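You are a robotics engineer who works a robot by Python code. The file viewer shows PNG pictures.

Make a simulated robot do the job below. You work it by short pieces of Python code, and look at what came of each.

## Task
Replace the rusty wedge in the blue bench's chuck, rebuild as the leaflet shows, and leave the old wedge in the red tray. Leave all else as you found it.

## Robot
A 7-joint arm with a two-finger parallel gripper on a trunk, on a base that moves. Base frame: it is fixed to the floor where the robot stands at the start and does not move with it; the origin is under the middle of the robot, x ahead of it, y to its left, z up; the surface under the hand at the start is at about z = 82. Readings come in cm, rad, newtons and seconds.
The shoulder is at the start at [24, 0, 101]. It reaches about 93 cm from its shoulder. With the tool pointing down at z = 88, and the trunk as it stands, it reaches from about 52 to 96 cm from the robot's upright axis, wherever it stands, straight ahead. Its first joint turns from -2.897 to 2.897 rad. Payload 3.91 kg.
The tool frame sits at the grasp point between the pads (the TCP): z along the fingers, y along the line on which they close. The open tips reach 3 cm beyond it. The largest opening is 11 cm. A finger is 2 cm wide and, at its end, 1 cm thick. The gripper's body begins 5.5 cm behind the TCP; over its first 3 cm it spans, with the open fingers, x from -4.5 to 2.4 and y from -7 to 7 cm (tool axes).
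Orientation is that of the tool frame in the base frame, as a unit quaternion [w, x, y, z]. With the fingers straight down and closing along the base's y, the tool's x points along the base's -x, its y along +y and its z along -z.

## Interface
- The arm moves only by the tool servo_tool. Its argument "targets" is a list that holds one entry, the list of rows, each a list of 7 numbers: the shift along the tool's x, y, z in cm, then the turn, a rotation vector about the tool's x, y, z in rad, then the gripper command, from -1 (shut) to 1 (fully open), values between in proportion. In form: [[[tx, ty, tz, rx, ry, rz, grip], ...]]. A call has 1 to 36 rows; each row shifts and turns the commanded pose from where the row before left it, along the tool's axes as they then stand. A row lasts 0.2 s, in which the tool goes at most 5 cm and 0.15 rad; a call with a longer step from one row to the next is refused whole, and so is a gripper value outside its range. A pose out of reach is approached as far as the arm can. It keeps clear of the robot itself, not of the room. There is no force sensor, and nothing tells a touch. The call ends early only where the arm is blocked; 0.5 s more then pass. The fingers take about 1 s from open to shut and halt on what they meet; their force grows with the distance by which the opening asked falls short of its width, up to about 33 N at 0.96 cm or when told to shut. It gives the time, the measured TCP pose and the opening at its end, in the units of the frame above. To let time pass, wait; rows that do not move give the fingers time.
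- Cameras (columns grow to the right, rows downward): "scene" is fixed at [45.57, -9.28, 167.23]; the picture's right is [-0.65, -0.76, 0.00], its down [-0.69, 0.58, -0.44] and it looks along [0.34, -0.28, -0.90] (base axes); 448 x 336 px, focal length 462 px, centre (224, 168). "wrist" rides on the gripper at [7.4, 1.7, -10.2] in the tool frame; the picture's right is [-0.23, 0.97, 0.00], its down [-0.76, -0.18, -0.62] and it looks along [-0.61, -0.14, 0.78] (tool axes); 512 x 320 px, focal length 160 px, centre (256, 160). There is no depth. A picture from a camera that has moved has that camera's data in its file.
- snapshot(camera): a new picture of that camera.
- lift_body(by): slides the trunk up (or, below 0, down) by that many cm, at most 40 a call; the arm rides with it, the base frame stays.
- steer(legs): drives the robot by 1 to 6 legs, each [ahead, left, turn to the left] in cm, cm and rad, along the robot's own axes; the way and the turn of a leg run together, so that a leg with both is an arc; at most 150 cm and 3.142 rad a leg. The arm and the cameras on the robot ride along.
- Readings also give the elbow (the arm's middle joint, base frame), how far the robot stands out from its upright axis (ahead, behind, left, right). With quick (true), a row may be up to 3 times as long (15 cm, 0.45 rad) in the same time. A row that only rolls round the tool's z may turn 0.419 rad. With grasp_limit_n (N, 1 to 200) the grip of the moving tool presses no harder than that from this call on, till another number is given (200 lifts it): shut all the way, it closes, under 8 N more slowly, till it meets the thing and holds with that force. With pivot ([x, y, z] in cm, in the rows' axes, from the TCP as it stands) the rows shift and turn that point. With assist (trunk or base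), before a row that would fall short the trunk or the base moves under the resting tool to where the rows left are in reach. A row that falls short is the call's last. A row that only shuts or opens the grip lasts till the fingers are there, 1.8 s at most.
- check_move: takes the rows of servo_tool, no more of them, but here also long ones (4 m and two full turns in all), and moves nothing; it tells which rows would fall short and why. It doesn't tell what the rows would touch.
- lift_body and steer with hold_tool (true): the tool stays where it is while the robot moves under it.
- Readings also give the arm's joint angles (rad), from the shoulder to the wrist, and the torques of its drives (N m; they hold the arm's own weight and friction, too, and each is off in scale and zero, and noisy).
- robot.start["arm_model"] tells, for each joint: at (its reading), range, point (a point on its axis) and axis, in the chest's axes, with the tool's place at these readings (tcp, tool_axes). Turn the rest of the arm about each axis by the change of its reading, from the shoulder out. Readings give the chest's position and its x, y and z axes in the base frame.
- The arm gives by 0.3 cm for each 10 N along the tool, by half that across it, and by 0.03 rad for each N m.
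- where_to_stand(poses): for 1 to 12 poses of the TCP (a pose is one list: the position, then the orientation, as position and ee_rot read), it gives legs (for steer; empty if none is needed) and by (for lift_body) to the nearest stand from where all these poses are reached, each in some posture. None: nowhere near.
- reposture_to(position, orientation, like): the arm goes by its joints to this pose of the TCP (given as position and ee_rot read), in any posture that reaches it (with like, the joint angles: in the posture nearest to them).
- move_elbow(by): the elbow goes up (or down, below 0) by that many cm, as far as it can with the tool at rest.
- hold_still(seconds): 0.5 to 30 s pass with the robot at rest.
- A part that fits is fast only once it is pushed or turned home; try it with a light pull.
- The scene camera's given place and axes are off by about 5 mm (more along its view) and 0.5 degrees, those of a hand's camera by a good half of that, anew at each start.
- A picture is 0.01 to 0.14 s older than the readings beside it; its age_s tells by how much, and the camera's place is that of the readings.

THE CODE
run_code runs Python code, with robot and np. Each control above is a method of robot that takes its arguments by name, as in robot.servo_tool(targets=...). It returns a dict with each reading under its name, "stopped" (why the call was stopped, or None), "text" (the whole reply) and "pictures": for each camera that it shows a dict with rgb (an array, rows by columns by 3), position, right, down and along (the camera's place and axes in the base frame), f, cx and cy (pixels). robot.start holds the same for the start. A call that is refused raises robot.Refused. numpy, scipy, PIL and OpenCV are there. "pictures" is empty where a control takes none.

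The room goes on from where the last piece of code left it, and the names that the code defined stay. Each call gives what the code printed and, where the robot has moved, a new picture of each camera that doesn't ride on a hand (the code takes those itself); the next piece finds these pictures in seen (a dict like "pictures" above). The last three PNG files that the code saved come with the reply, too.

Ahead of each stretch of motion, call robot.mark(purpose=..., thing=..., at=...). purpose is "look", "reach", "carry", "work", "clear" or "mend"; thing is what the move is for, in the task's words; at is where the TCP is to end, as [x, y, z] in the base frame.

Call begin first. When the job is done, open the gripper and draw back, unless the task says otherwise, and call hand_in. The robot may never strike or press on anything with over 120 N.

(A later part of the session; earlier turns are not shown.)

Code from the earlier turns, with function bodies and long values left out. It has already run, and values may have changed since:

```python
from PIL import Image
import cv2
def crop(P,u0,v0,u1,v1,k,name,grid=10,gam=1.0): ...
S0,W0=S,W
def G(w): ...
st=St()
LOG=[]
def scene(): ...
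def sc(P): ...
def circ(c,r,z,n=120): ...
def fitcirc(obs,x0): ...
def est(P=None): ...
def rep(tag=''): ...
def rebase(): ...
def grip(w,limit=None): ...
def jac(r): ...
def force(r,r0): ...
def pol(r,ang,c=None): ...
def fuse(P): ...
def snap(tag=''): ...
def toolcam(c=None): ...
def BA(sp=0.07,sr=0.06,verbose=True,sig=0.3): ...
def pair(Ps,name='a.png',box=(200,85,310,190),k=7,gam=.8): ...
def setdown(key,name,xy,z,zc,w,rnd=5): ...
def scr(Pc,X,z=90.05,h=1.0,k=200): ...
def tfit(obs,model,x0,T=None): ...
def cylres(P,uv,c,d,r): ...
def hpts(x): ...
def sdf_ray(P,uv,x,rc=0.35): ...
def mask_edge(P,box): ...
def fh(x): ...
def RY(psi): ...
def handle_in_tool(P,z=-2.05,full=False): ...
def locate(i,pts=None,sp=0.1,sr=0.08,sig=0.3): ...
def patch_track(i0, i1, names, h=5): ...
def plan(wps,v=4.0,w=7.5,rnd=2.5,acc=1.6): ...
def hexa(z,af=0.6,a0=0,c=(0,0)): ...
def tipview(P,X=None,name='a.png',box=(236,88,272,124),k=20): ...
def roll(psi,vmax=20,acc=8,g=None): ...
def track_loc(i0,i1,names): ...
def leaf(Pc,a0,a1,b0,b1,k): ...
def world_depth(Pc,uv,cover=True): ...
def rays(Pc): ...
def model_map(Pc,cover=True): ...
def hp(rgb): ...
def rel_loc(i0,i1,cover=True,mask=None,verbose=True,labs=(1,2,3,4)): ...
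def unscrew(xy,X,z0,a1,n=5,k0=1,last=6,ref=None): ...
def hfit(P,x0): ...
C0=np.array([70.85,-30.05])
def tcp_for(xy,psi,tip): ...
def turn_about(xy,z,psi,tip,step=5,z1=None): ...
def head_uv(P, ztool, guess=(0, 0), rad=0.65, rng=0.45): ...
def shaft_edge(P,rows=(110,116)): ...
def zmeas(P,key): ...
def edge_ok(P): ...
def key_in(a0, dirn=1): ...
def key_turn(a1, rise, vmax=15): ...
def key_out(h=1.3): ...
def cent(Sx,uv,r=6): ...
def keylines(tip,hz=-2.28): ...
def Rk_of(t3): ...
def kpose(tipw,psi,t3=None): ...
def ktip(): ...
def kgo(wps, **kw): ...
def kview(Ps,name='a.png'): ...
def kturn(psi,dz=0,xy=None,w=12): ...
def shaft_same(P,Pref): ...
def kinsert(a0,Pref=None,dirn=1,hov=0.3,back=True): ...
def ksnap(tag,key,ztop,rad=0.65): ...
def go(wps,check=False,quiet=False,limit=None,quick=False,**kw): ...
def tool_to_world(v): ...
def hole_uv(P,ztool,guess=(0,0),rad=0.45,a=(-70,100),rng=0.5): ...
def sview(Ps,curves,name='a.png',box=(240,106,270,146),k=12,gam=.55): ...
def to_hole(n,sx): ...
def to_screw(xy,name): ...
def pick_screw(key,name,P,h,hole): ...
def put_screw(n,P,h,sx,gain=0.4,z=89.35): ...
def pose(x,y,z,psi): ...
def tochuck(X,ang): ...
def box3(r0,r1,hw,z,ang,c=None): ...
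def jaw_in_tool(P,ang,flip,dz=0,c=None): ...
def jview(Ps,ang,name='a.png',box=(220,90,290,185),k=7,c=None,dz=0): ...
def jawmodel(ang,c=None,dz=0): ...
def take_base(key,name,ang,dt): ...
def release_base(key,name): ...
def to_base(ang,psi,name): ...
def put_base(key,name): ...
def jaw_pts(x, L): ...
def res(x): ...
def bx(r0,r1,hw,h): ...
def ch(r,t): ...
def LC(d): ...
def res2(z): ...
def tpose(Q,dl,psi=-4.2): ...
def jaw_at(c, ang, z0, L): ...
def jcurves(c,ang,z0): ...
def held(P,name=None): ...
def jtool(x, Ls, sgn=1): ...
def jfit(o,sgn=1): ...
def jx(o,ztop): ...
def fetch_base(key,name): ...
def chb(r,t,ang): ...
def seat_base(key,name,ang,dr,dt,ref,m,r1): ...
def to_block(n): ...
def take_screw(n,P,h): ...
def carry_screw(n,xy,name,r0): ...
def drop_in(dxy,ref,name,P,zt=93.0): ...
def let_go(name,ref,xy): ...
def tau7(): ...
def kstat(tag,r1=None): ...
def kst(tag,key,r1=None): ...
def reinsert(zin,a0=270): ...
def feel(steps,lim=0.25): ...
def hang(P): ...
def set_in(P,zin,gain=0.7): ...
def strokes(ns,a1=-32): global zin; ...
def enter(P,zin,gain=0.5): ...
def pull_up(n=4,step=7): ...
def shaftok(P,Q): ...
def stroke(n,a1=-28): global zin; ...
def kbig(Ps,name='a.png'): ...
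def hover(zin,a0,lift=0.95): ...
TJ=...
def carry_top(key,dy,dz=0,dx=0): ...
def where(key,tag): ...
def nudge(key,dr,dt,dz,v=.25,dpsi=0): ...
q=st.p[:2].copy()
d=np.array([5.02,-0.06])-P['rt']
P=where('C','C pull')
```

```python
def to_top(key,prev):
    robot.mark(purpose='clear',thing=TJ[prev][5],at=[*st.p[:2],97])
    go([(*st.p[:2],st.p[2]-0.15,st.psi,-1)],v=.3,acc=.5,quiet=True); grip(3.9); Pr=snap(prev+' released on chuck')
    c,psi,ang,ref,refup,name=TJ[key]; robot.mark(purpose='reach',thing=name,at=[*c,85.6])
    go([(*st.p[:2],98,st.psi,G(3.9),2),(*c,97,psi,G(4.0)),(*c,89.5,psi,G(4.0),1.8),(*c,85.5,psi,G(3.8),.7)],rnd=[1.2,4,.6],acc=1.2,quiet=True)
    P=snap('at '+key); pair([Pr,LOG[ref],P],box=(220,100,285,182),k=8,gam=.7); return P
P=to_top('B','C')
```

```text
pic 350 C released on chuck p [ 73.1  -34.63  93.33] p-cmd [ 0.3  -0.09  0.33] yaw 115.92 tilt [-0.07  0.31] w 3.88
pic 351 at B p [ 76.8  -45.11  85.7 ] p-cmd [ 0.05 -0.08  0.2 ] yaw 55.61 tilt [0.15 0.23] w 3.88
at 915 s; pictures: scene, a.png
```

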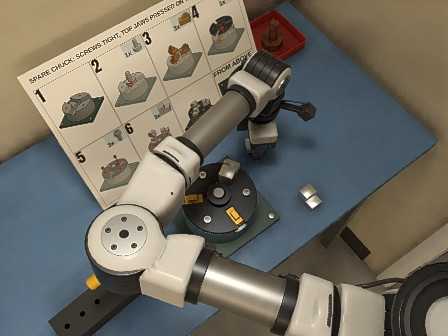

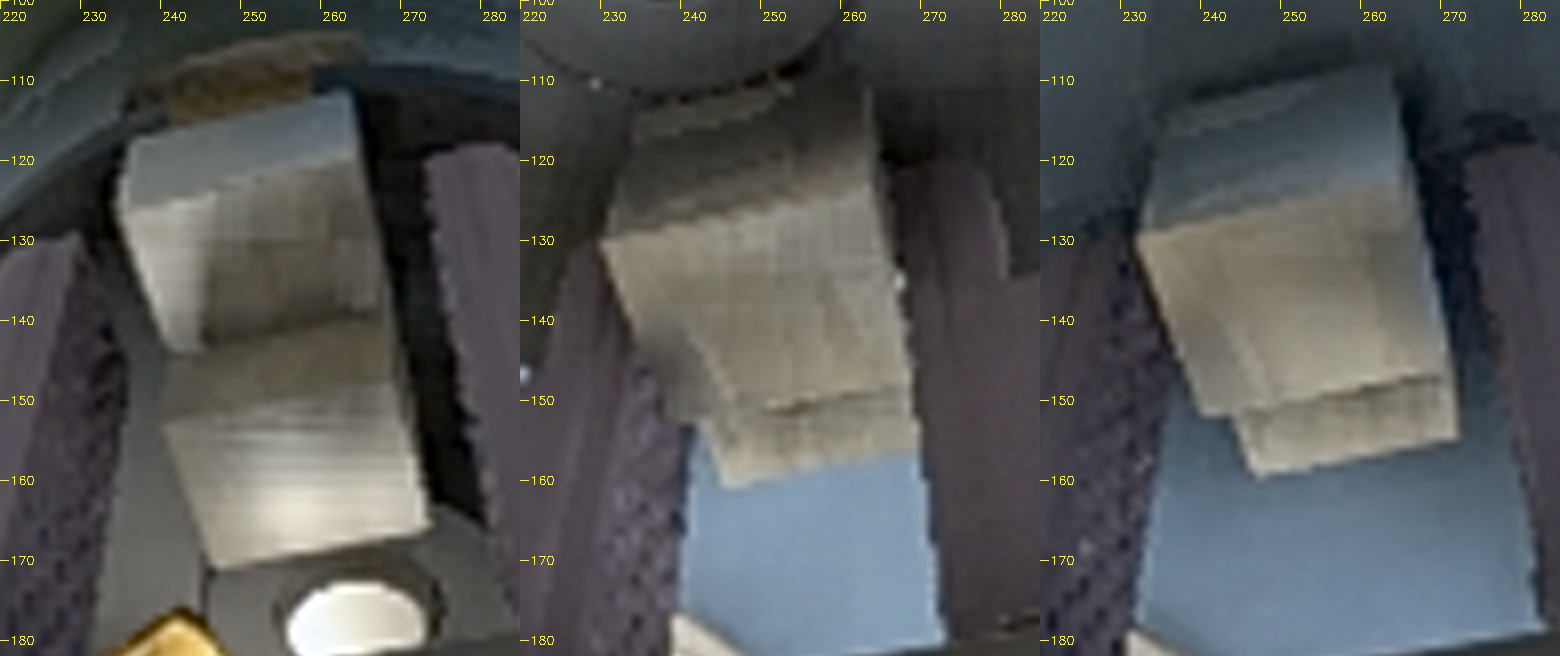

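```python
def carry_top(key,dy,dz=0,dx=0,off=(0,0)):
    c,psi,ang,ref,refup,name=TJ[key]
    go([(*(st.p[:2]+tool_to_world([dx,dy])),st.p[2]+dz,psi,G(3.1))],v=.3,acc=.4,quiet=True); r0=st.r
    grip(None); P1=snap(key+' regripped'); print(force(st.r,r0))
    e=LOG[ref]['p']; robot.mark(purpose='carry',thing=name,at=[*e])
    u=chb(1,0,ang)-C0; zt=98.2 if key=='B' else 96; xy=e[:2]+off
    go([(*st.p[:2],zt,psi,-1,2),(*(xy+0.25*u),zt,psi,-1),(*xy,94.2,psi,-1,.7)],rnd=[4.5,1.2],v=3,acc=.7,quiet=True)
    P=snap(key+' over tenon'); i=len(LOG)-1
    p0,R0_=rel_loc(ref,ref); p1,R1_=rel_loc(ref,i); print('hand, chuck frame: then',tochuck(p0+R0_.apply([0,0,3]),ang),'now',tochuck(p1+R1_.apply([0,0,3]),ang))
    pair([LOG[ref],P1,P],box=(220,85,285,182),k=8,gam=.7); return P1,P
P1,P=carry_top('B',0.15,off=np.array([-0.15,0.05])); r1=st.r
```

```text
pic 352 B regripped p [ 76.8  -45.1   85.72] p-cmd [ 0.18 -0.16  0.22] yaw 55.60 tilt [0.15 0.24] w 2.55
[-0.06 -0.15  0.31]
pic 353 B over tenon p [ 73.5  -25.86  94.42] p-cmd [ 0.18 -0.04  0.22] yaw 55.54 tilt [0.09 0.22] w 2.55
16 B gripped n [  0 114   5  71] med 0.01 tcp [73.473, -25.874, 93.033] yaw 55.82 tilt [ 0.06 -0.19] tip [ 73.48 -25.91  81.83]
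353 B over tenon n [ 0 89  4 54] med 0.1 tcp [73.532, -25.767, 94.51] yaw 55.51 tilt [0.09 0.19] tip [ 73.55 -25.73  83.31]
hand, chuck frame: then [4.92 0.17] now [5.06 0.19]
at 921 s; pictures: scene, a.png
```

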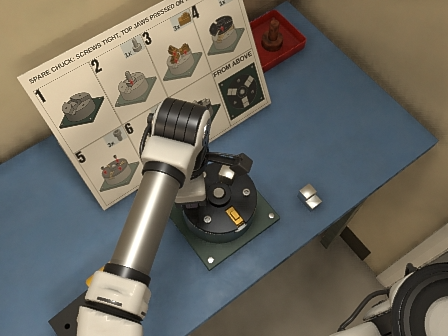

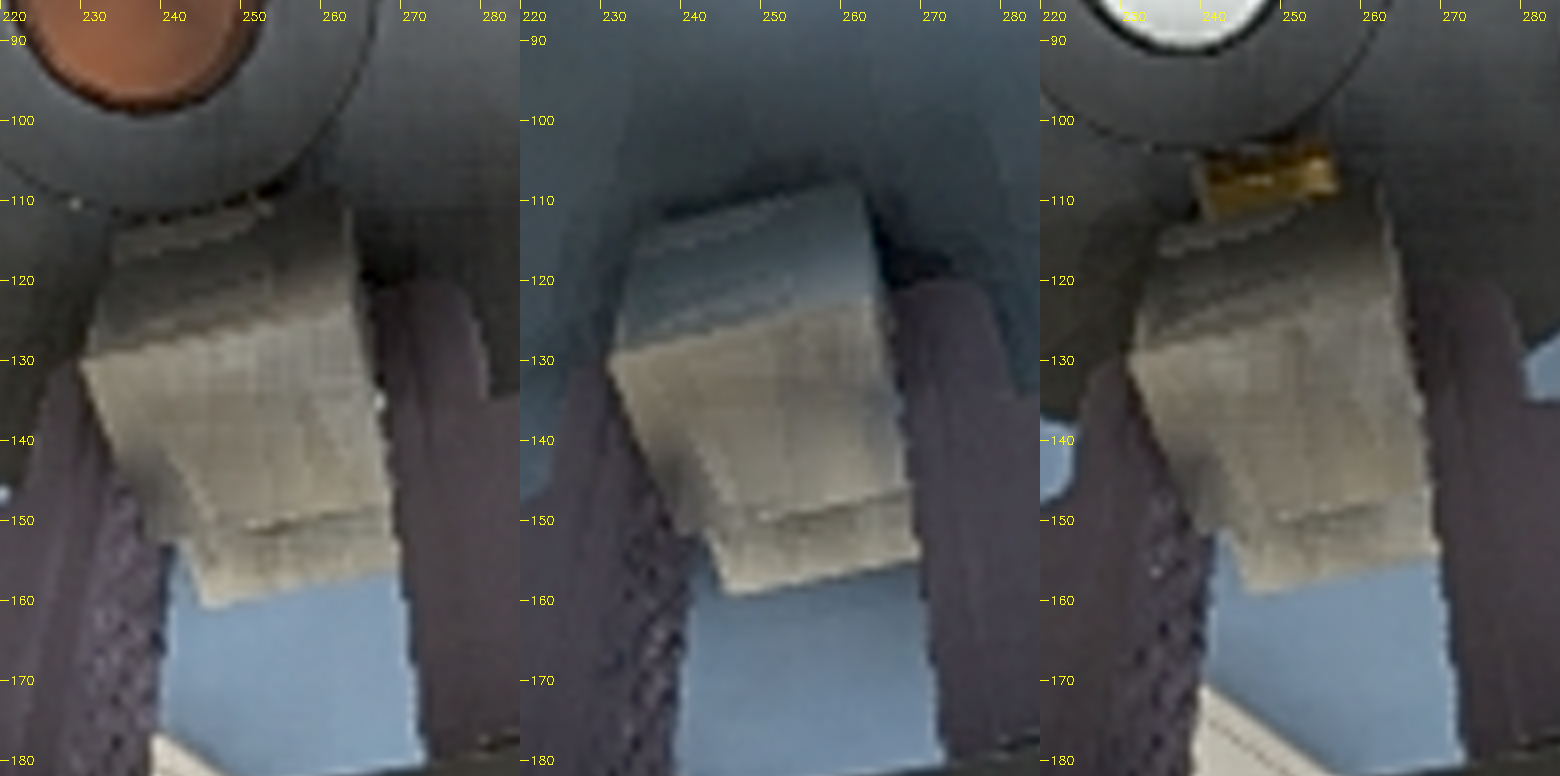

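```python
nudge('B',-0.19,-0.04,-0.1,dpsi=0.25); P=where('B','B low'); r1=st.r
d=np.array([4.85,0.15])-P['rt']; print(d)
if np.abs(d).max()<0.15:
    robot.mark(purpose='work',thing='left top jaw',at=[*st.p[:2],93.3])
    nudge('B',*(0.7*d*(np.abs(d)>.05)),-0.65); P=where('B','B on tenon')
pair([LOG[16],P],box=(220,85,285,182),k=8,gam=.7)
```

```text
pic 354 B low p [ 73.46 -26.2   94.35] p-cmd [ 0.21 -0.19  0.25] yaw 55.55 tilt [0.06 0.14] w 2.55
   r,t [4.85 0.1 ] z 94.38 yaw 55.45 F [ 0.15 -0.07  0.19] cmd z 94.10
[0.   0.05]
pic 355 B on tenon p [ 73.55 -26.04  93.72] p-cmd [ 0.3  -0.04  0.27] yaw 55.51 tilt [0.17 0.14] w 2.55
   r,t [4.89 0.1 ] z 93.75 yaw 55.51 F [ 0.19 -0.07 -0.03] cmd z 93.45
at 922 s; pictures: scene, a.png
```

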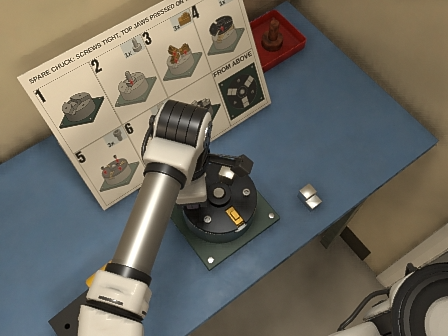

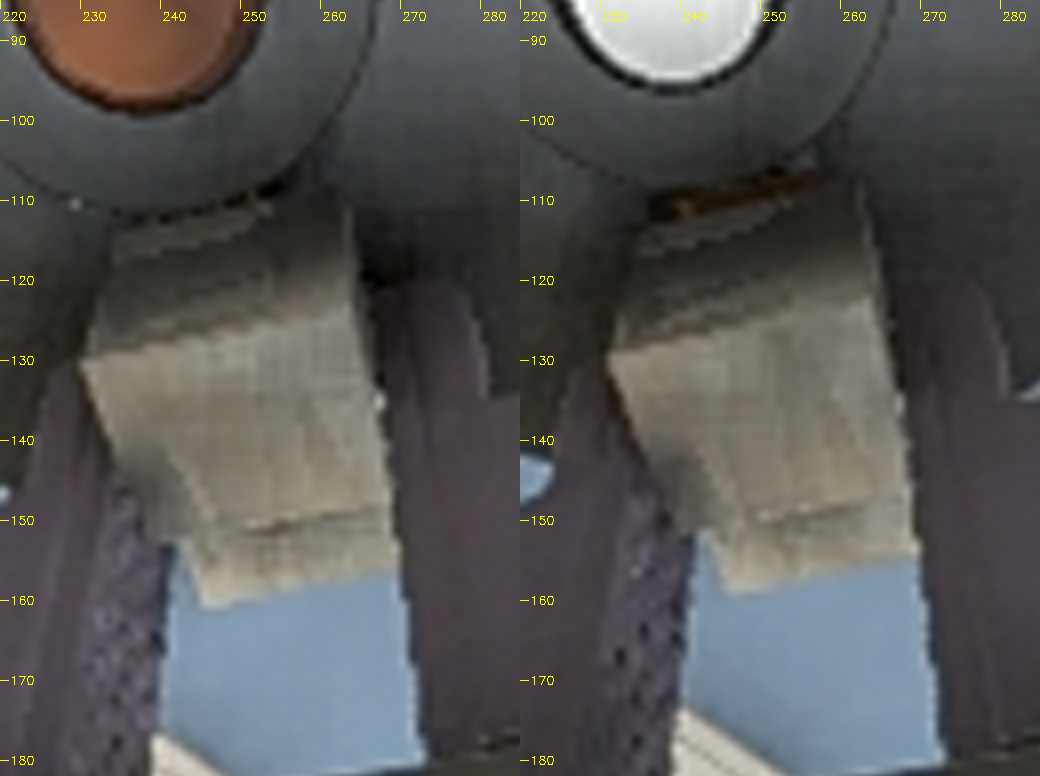

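```python
def press_test(key):
    off=LOG[-1]['z']-st.p[2]
    nudge(key,0,0,92.75-st.p[2],v=.3); Pa=where(key,key+' press')
    nudge(key,0,0,(Pa['z']-off-1.0)-st.p[2],v=.3); Pb=where(key,key+' pressed')
    nudge(key,0,0,(Pb['z']-off+0.22)-st.p[2],v=.4); Pc=where(key,key+' pull')
    return Pa,Pb,Pc
Ps=press_test('B')
pair([LOG[16],*Ps[1:]],box=(220,85,285,182),k=8,gam=.7)
```

```text
pic 356 B press p [ 73.5  -26.02  93.33] p-cmd [ 0.25 -0.02  0.58] yaw 55.52 tilt [-0.06  0.35] w 2.55
   r,t [4.87 0.12] z 93.32 yaw 55.54 F [ 0.32 -0.05 10.19] cmd z 92.75
pic 357 B pressed p [ 73.56 -26.02  93.33] p-cmd [ 0.31 -0.02  1.32] yaw 55.58 tilt [0.24 0.32] w 2.55
   r,t [4.88 0.11] z 93.31 yaw 55.59 F [-0.78  0.3  25.58] cmd z 92.01
pic 358 B pull p [ 73.54 -25.99  93.37] p-cmd [0.29 0.02 0.15] yaw 55.52 tilt [0.17 0.34] w 2.55
   r,t [4.88 0.16] z 93.32 yaw 55.57 F [ 0.45 -0.49 -4.76] cmd z 93.22
at 926 s; pictures: scene, a.png
```

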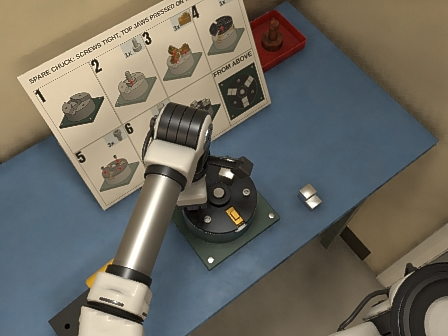

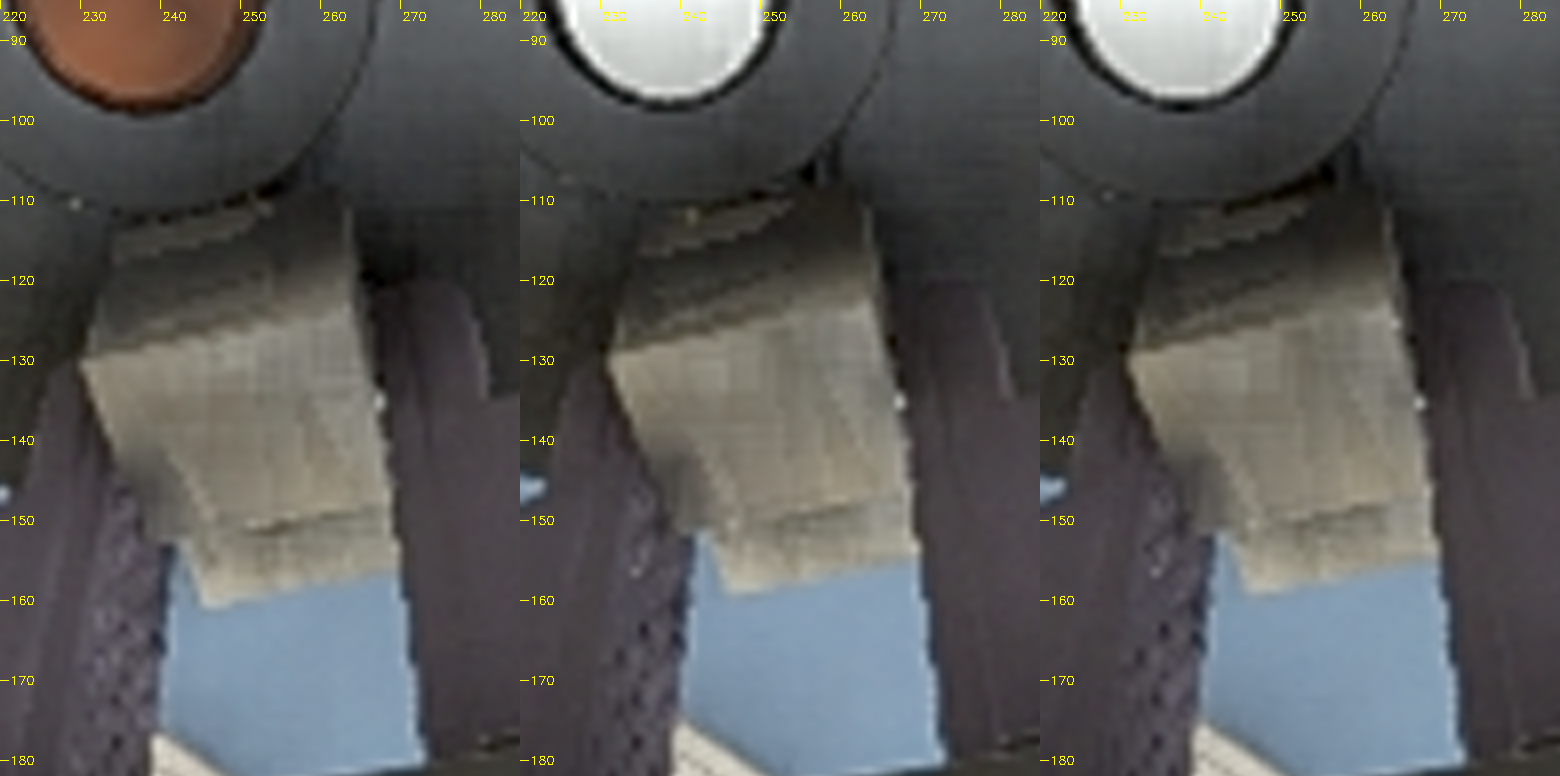

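```python
nudge('B',0,0,0.1,v=.15); P=where('B','B pull')
```

```text
pic 359 B pull p [ 73.55 -25.98  93.37] p-cmd [0.3  0.02 0.05] yaw 55.50 tilt [0.14 0.36] w 2.55
   r,t [4.88 0.15] z 93.36 yaw 55.57 F [  0.39  -0.47 -12.29] cmd z 93.32
at 926 s; pictures: scene
```

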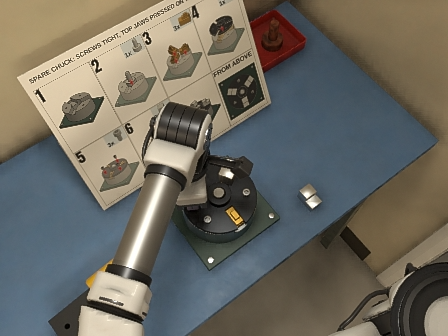

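```python
nudge('B',0,0,92.75-st.p[2],v=.3); P=where('B','B settled')
def to_top(key,prev):
    robot.mark(purpose='clear',thing=TJ[prev][5],at=[*st.p[:2],97])
    grip(3.9); Pr=snap(prev+' released on chuck')
    c,psi,ang,ref,refup,name=TJ[key]; robot.mark(purpose='reach',thing=name,at=[*c,85.6])
    go([(*st.p[:2],98.3,st.psi,G(3.9),2),(*c,97.5,psi,G(4.0)),(*c,89.5,psi,G(4.0),1.8),(*c,85.45,psi,G(3.8),.7)],rnd=[1.2,4,.6],acc=1.2,quiet=True)
    P=snap('at '+key); pair([Pr,LOG[ref],P],box=(220,100,285,182),k=8,gam=.7); return P
P=to_top('A','B')
```

```text
pic 360 B settled p [ 73.48 -25.98  93.3 ] p-cmd [0.23 0.02 0.55] yaw 55.51 tilt [0.21 0.3 ] w 2.55
   r,t [4.92 0.14] z 93.32 yaw 55.51 F [-1.    0.08  4.49] cmd z 92.75
pic 361 B released on chuck p [ 73.35 -26.07  93.04] p-cmd [ 0.1  -0.07  0.29] yaw 55.52 tilt [0.19 0.29] w 3.86
pic 362 at A p [ 60.69 -45.04  85.66] p-cmd [ 0.11 -0.12  0.21] yaw -4.64 tilt [0.1  0.36] w 3.86
at 933 s; pictures: scene, a.png
```

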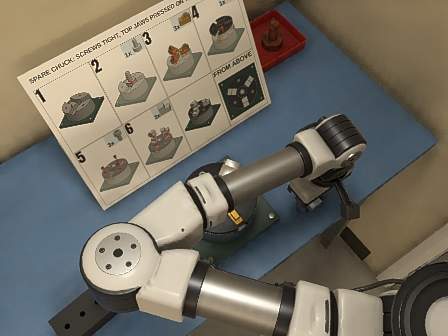

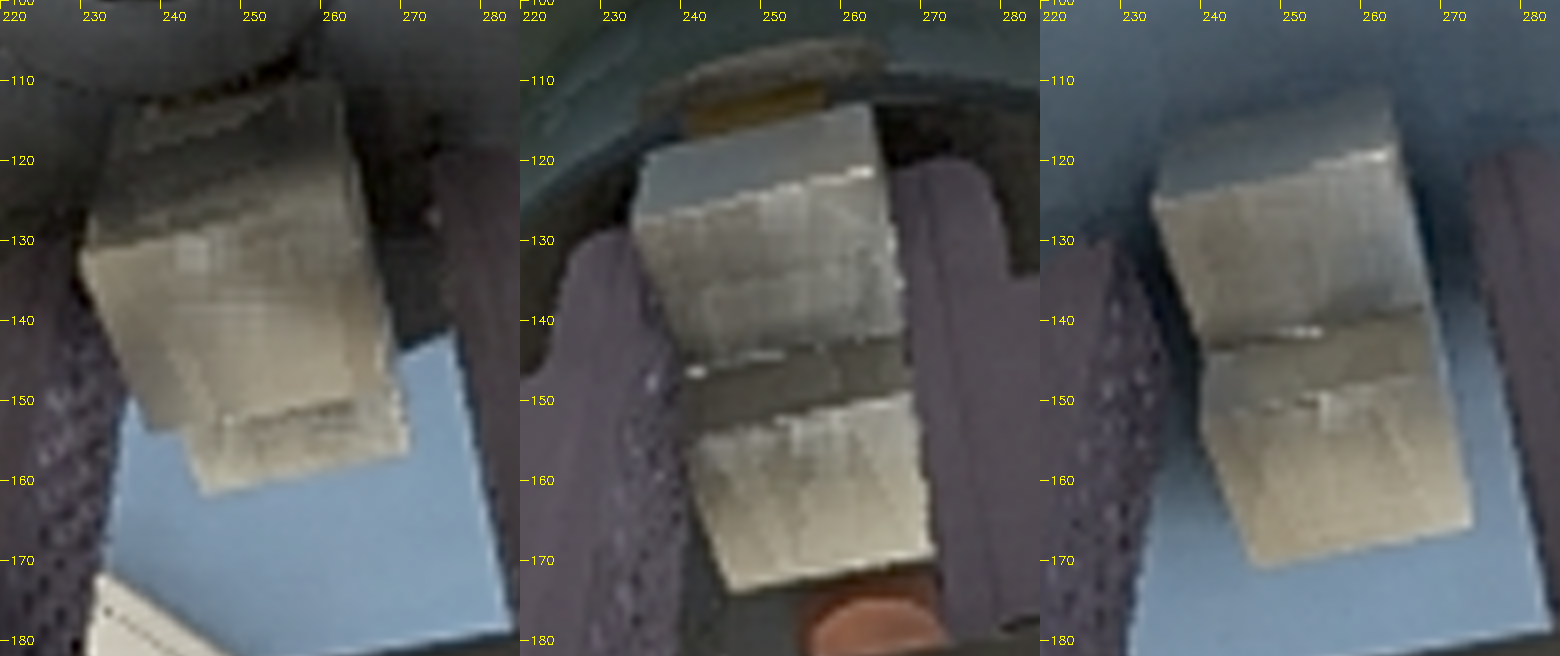

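```python
P1,P=carry_top('A',0.07,dz=-0.1,off=np.array([-0.15,0.05])); r1=st.r
```

```text
pic 363 A regripped p [ 60.65 -44.86  85.55] p-cmd [ 0.06 -0.01  0.2 ] yaw -4.67 tilt [0.13 0.33] w 2.61
[-0.15 -0.85  0.29]
pic 364 A over tenon p [ 65.77 -29.67  94.38] p-cmd [ 0.16 -0.04  0.18] yaw -4.68 tilt [0.09 0.23] w 2.61
4 A gripped n [ 0  0 11  9 10] med 0.0 tcp [65.736, -29.668, 92.929] yaw -4.26 tilt [-0.16 -0.04] tip [ 65.71 -29.68  81.73]
364 A over tenon n [ 0  0 10  6  8] med 0.13 tcp [65.823, -29.653, 94.427] yaw -4.70 tilt [0.1  0.38] tip [ 65.84 -29.58  83.23]
hand, chuck frame: then [ 5.14 -0.  ] now [ 5.04 -0.05]
at 938 s; pictures: scene, a.png
```

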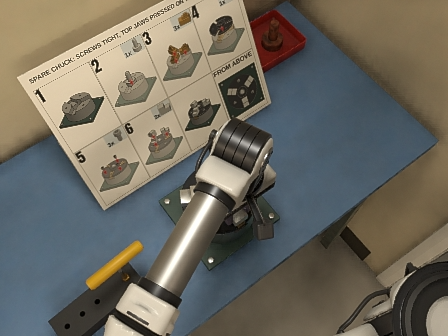

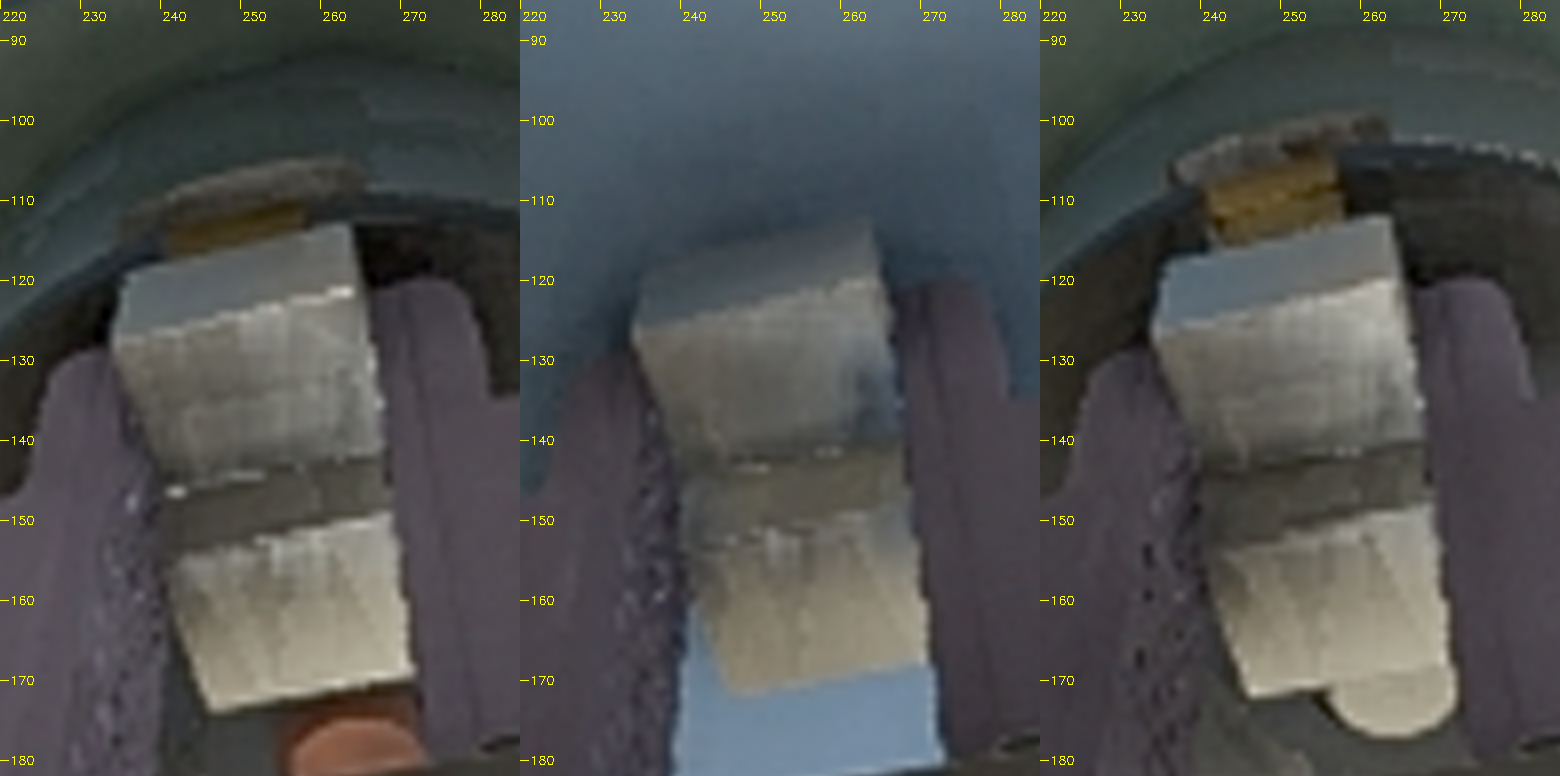

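```python
robot.mark(purpose='work',thing='near top jaw',at=[*st.p[:2],93.2])
q=st.p[:2]+(chb(0.06,0.02,175.8)-C0)
go([(*q,st.p[2]-0.2,st.psi+.4,-1),(*q,93.4,st.psi+.4,-1)],v=.25,rnd=.05,acc=.3,quiet=True); P=where('A','A on tenon')
Ps=[P]
if P['z']<93.8 and force(st.r,r1)[2]<4:
    r1=st.r; Ps=press_test('A')[1:]
pair([LOG[4],*Ps],box=(220,95,285,182),k=8,gam=.7)
```

```text
pic 365 A on tenon p [ 65.65 -29.79  93.58] p-cmd [ 0.11 -0.14  0.18] yaw -4.17 tilt [0.09 0.32] w 2.61
   r,t [5.19 0.06] z 93.56 yaw -4.27 F [ 0.8  -0.44 -1.48] cmd z 93.40
pic 366 A press p [ 65.64 -29.71  93.09] p-cmd [ 0.1  -0.06  0.34] yaw -4.15 tilt [0.32 0.13] w 2.61
   r,t [ 5.17 -0.01] z 93.10 yaw -4.21 F [ 2.56 -2.86  5.66] cmd z 92.75
pic 367 A pressed p [ 65.64 -29.71  93.09] p-cmd [ 0.1  -0.07  1.15] yaw -4.14 tilt [0.35 0.18] w 2.61
   r,t [5.17 0.  ] z 93.10 yaw -4.19 F [-1.5  -0.06 30.62] cmd z 91.94
pic 368 A pull p [ 65.64 -29.82  93.24] p-cmd [ 0.1  -0.17  0.08] yaw -4.14 tilt [0.19 0.38] w 2.61
   r,t [5.15 0.05] z 93.13 yaw -4.19 F [ 1.17  1.04 -3.03] cmd z 93.16
at 943 s; pictures: scene, a.png
```

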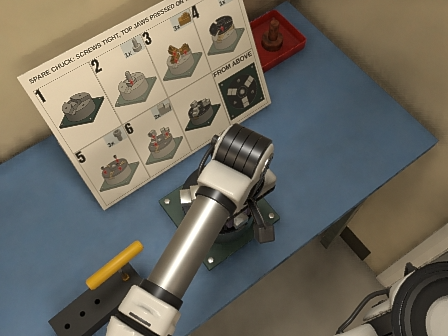

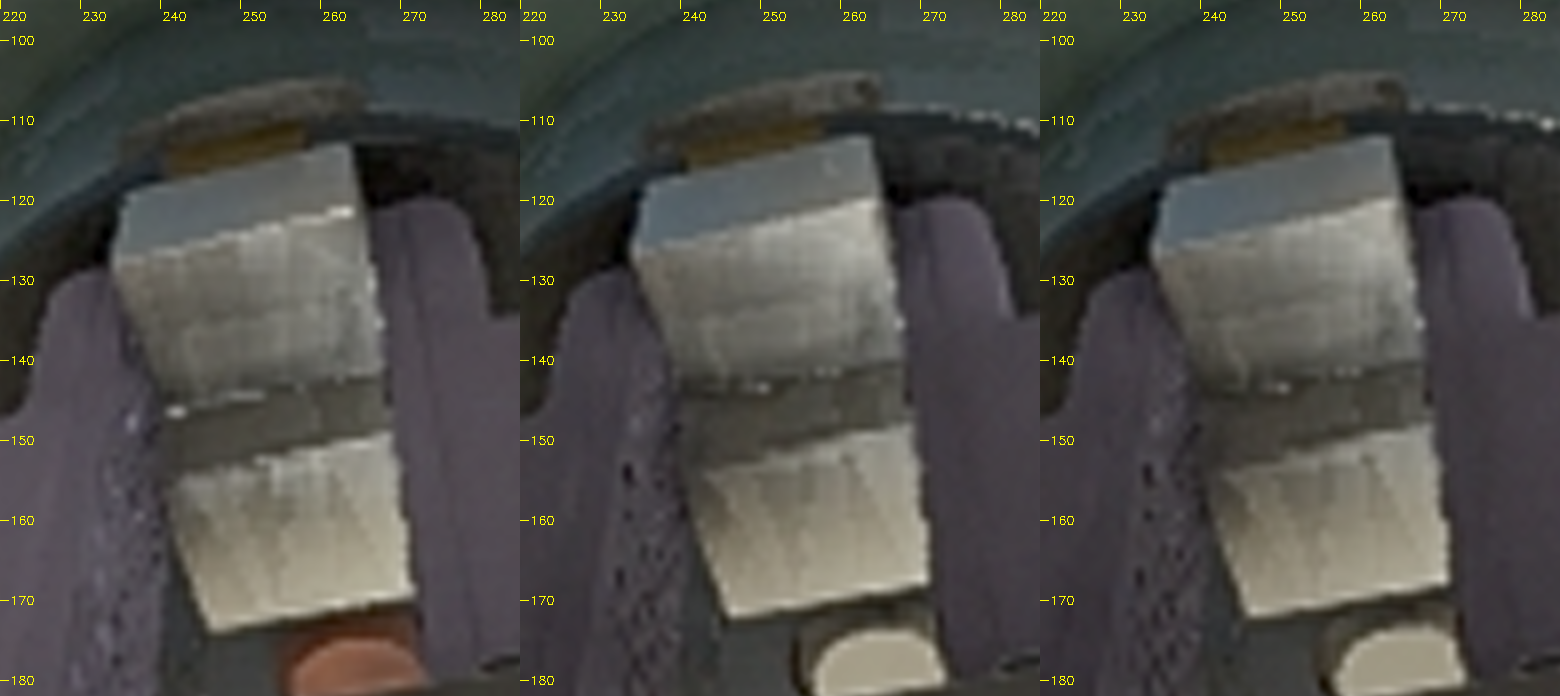

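```python
nudge('A',0,0,0.13,v=.15); P=where('A','A pull')
```

```text
pic 369 A pull p [ 65.66 -29.78  93.2 ] p-cmd [ 0.11 -0.14 -0.09] yaw -4.22 tilt [-0.02  0.2 ] w 2.61
   r,t [5.14 0.04] z 93.14 yaw -4.23 F [-1.85 -1.93 -9.37] cmd z 93.29
at 943 s; pictures: scene
```

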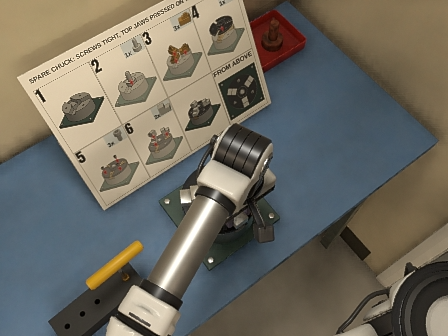

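```python
nudge('A',0,0,92.75-st.p[2],v=.3); P=where('A','A settled')
fin=(59,-18,104)
robot.mark(purpose='clear',thing='near top jaw',at=[*fin])
grip(4.2); Pr=snap('A released on chuck')
wps=[(*st.p[:2],100.5,st.psi,G(5.0),2),(*fin,10,G(8))]
go(wps,rnd=2,check=True)
go(wps,rnd=2,v=3,acc=1.0)
P=snap('final'); S=scene()
Image.fromarray(np.hstack([crop(Q,165,140,275,255,7,None,gam=.7) for Q in (S0,S)])).save('a.png')
Image.fromarray(np.hstack([cv2.resize(Q['rgb'],None,fx=2,fy=2,interpolation=cv2.INTER_CUBIC) for Q in (S0,S)])).save('b.png')
Image.fromarray(cv2.resize(P['rgb'],None,fx=2.5,fy=2.5,interpolation=cv2.INTER_CUBIC)).save('c.png')
```

```text
pic 370 A settled p [ 65.74 -29.7   93.14] p-cmd [ 0.2  -0.06  0.39] yaw -4.14 tilt [0.22 0.13] w 2.61
   r,t [5.1 0. ] z 93.11 yaw -4.26 F [-1.58  0.63  7.7 ] cmd z 92.75
pic 371 A released on chuck p [ 65.75 -29.72  92.94] p-cmd [ 0.21 -0.08  0.19] yaw -4.26 tilt [0.32 0.21] w 4.18
10 every row is in reach
t 948.1 pos [ 59.22 -18.15 104.36] d [ 0.22 -0.15  0.36] yaw 9.52 tilt [0.09 0.35] w 8.25 stop None
   q [-1.76  1.77  1.09  2.46  1.08  1.71  2.2 ] tau [ 0.06  9.86 -5.89 -3.42 -0.08  0.05 -0.07] elb [31.99, 4.36, 118.55] chest [25.26, -30.6, 109.69]
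pic 372 final p [ 59.24 -18.2  104.44] p-cmd [ 0.24 -0.2   0.44] yaw 9.48 tilt [0.04 0.25] w 8.25
at 948 s; pictures: scene, a.png, b.png, c.png
```

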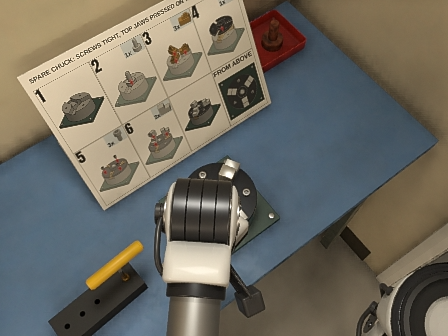

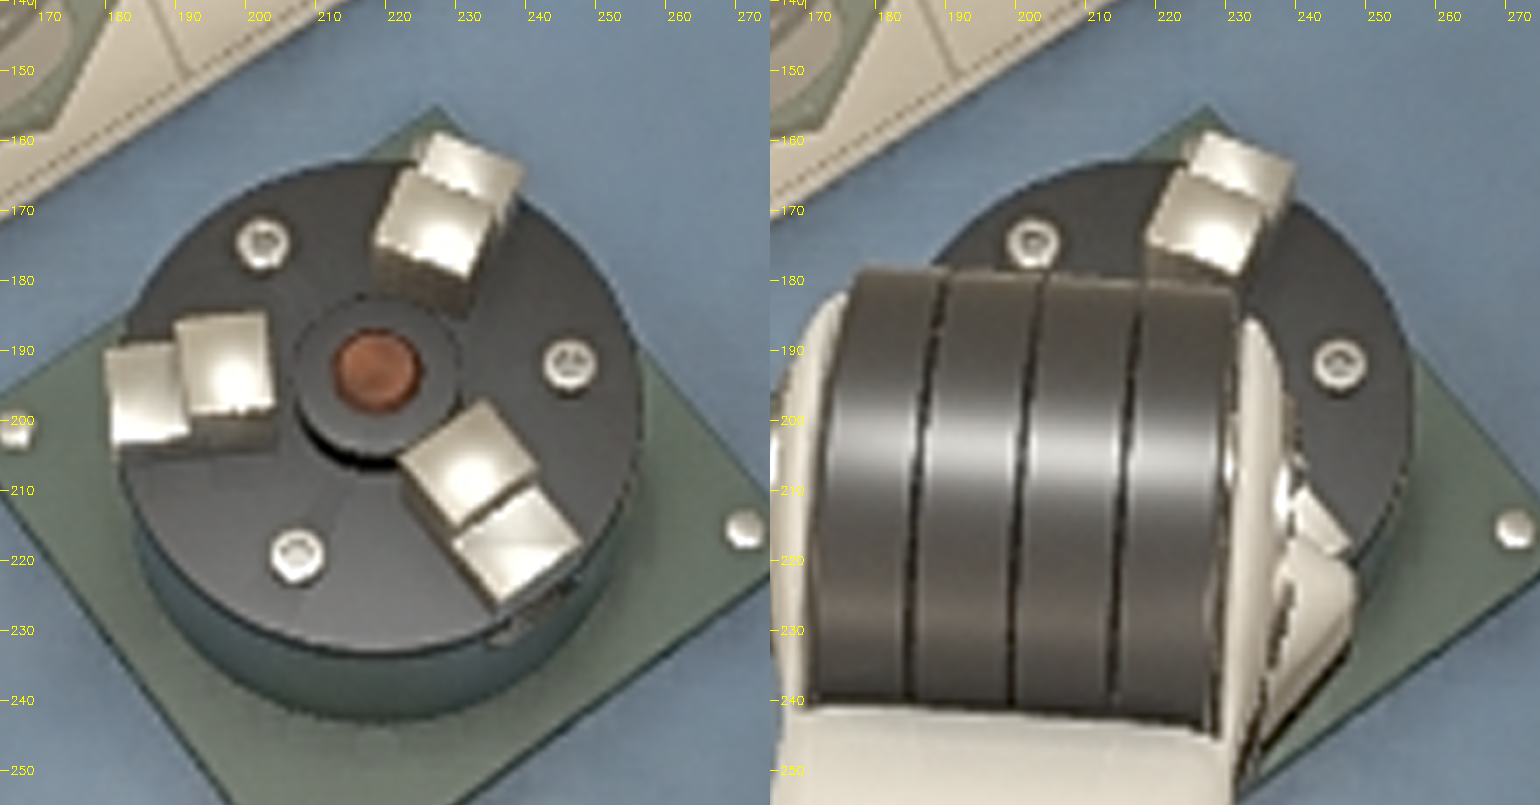

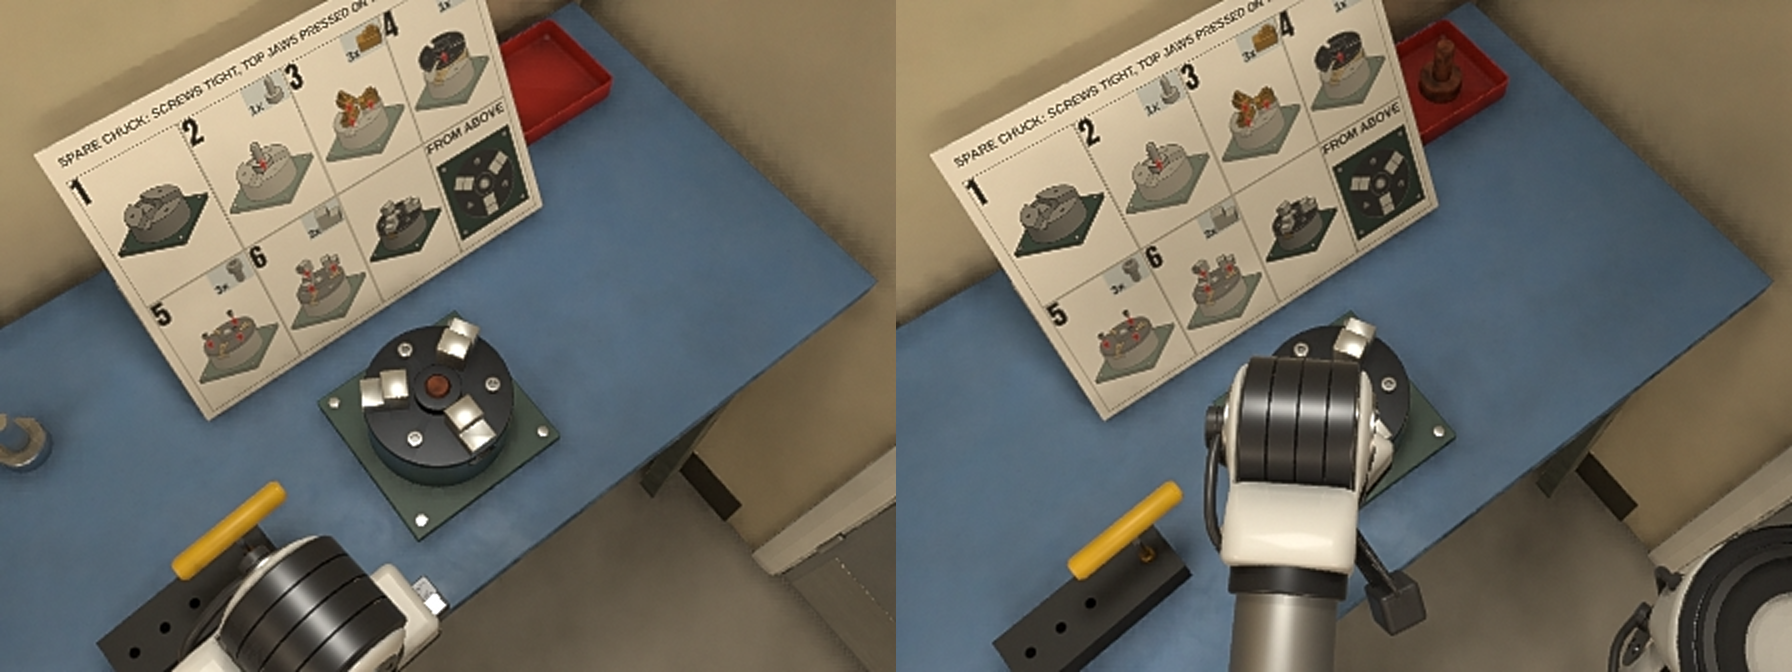

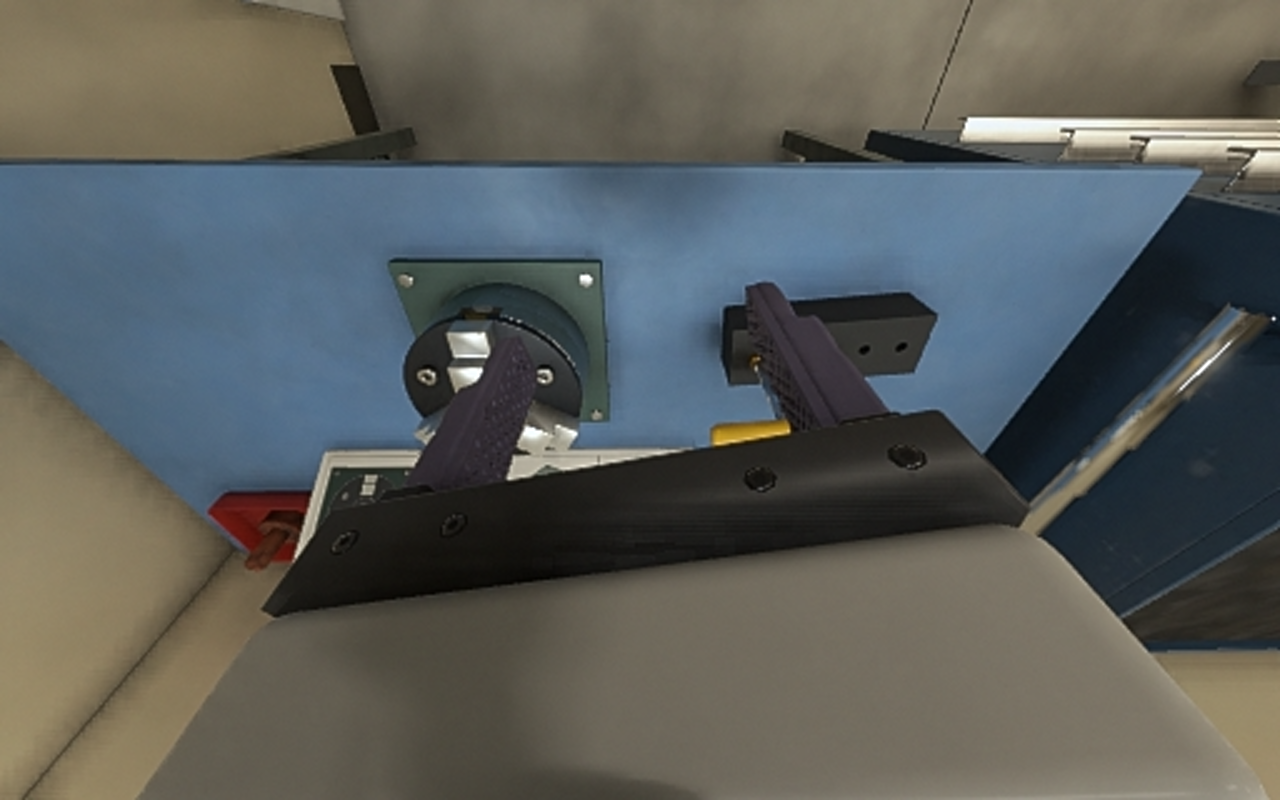

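Request:
hand_in()

```text
Handed in.
```

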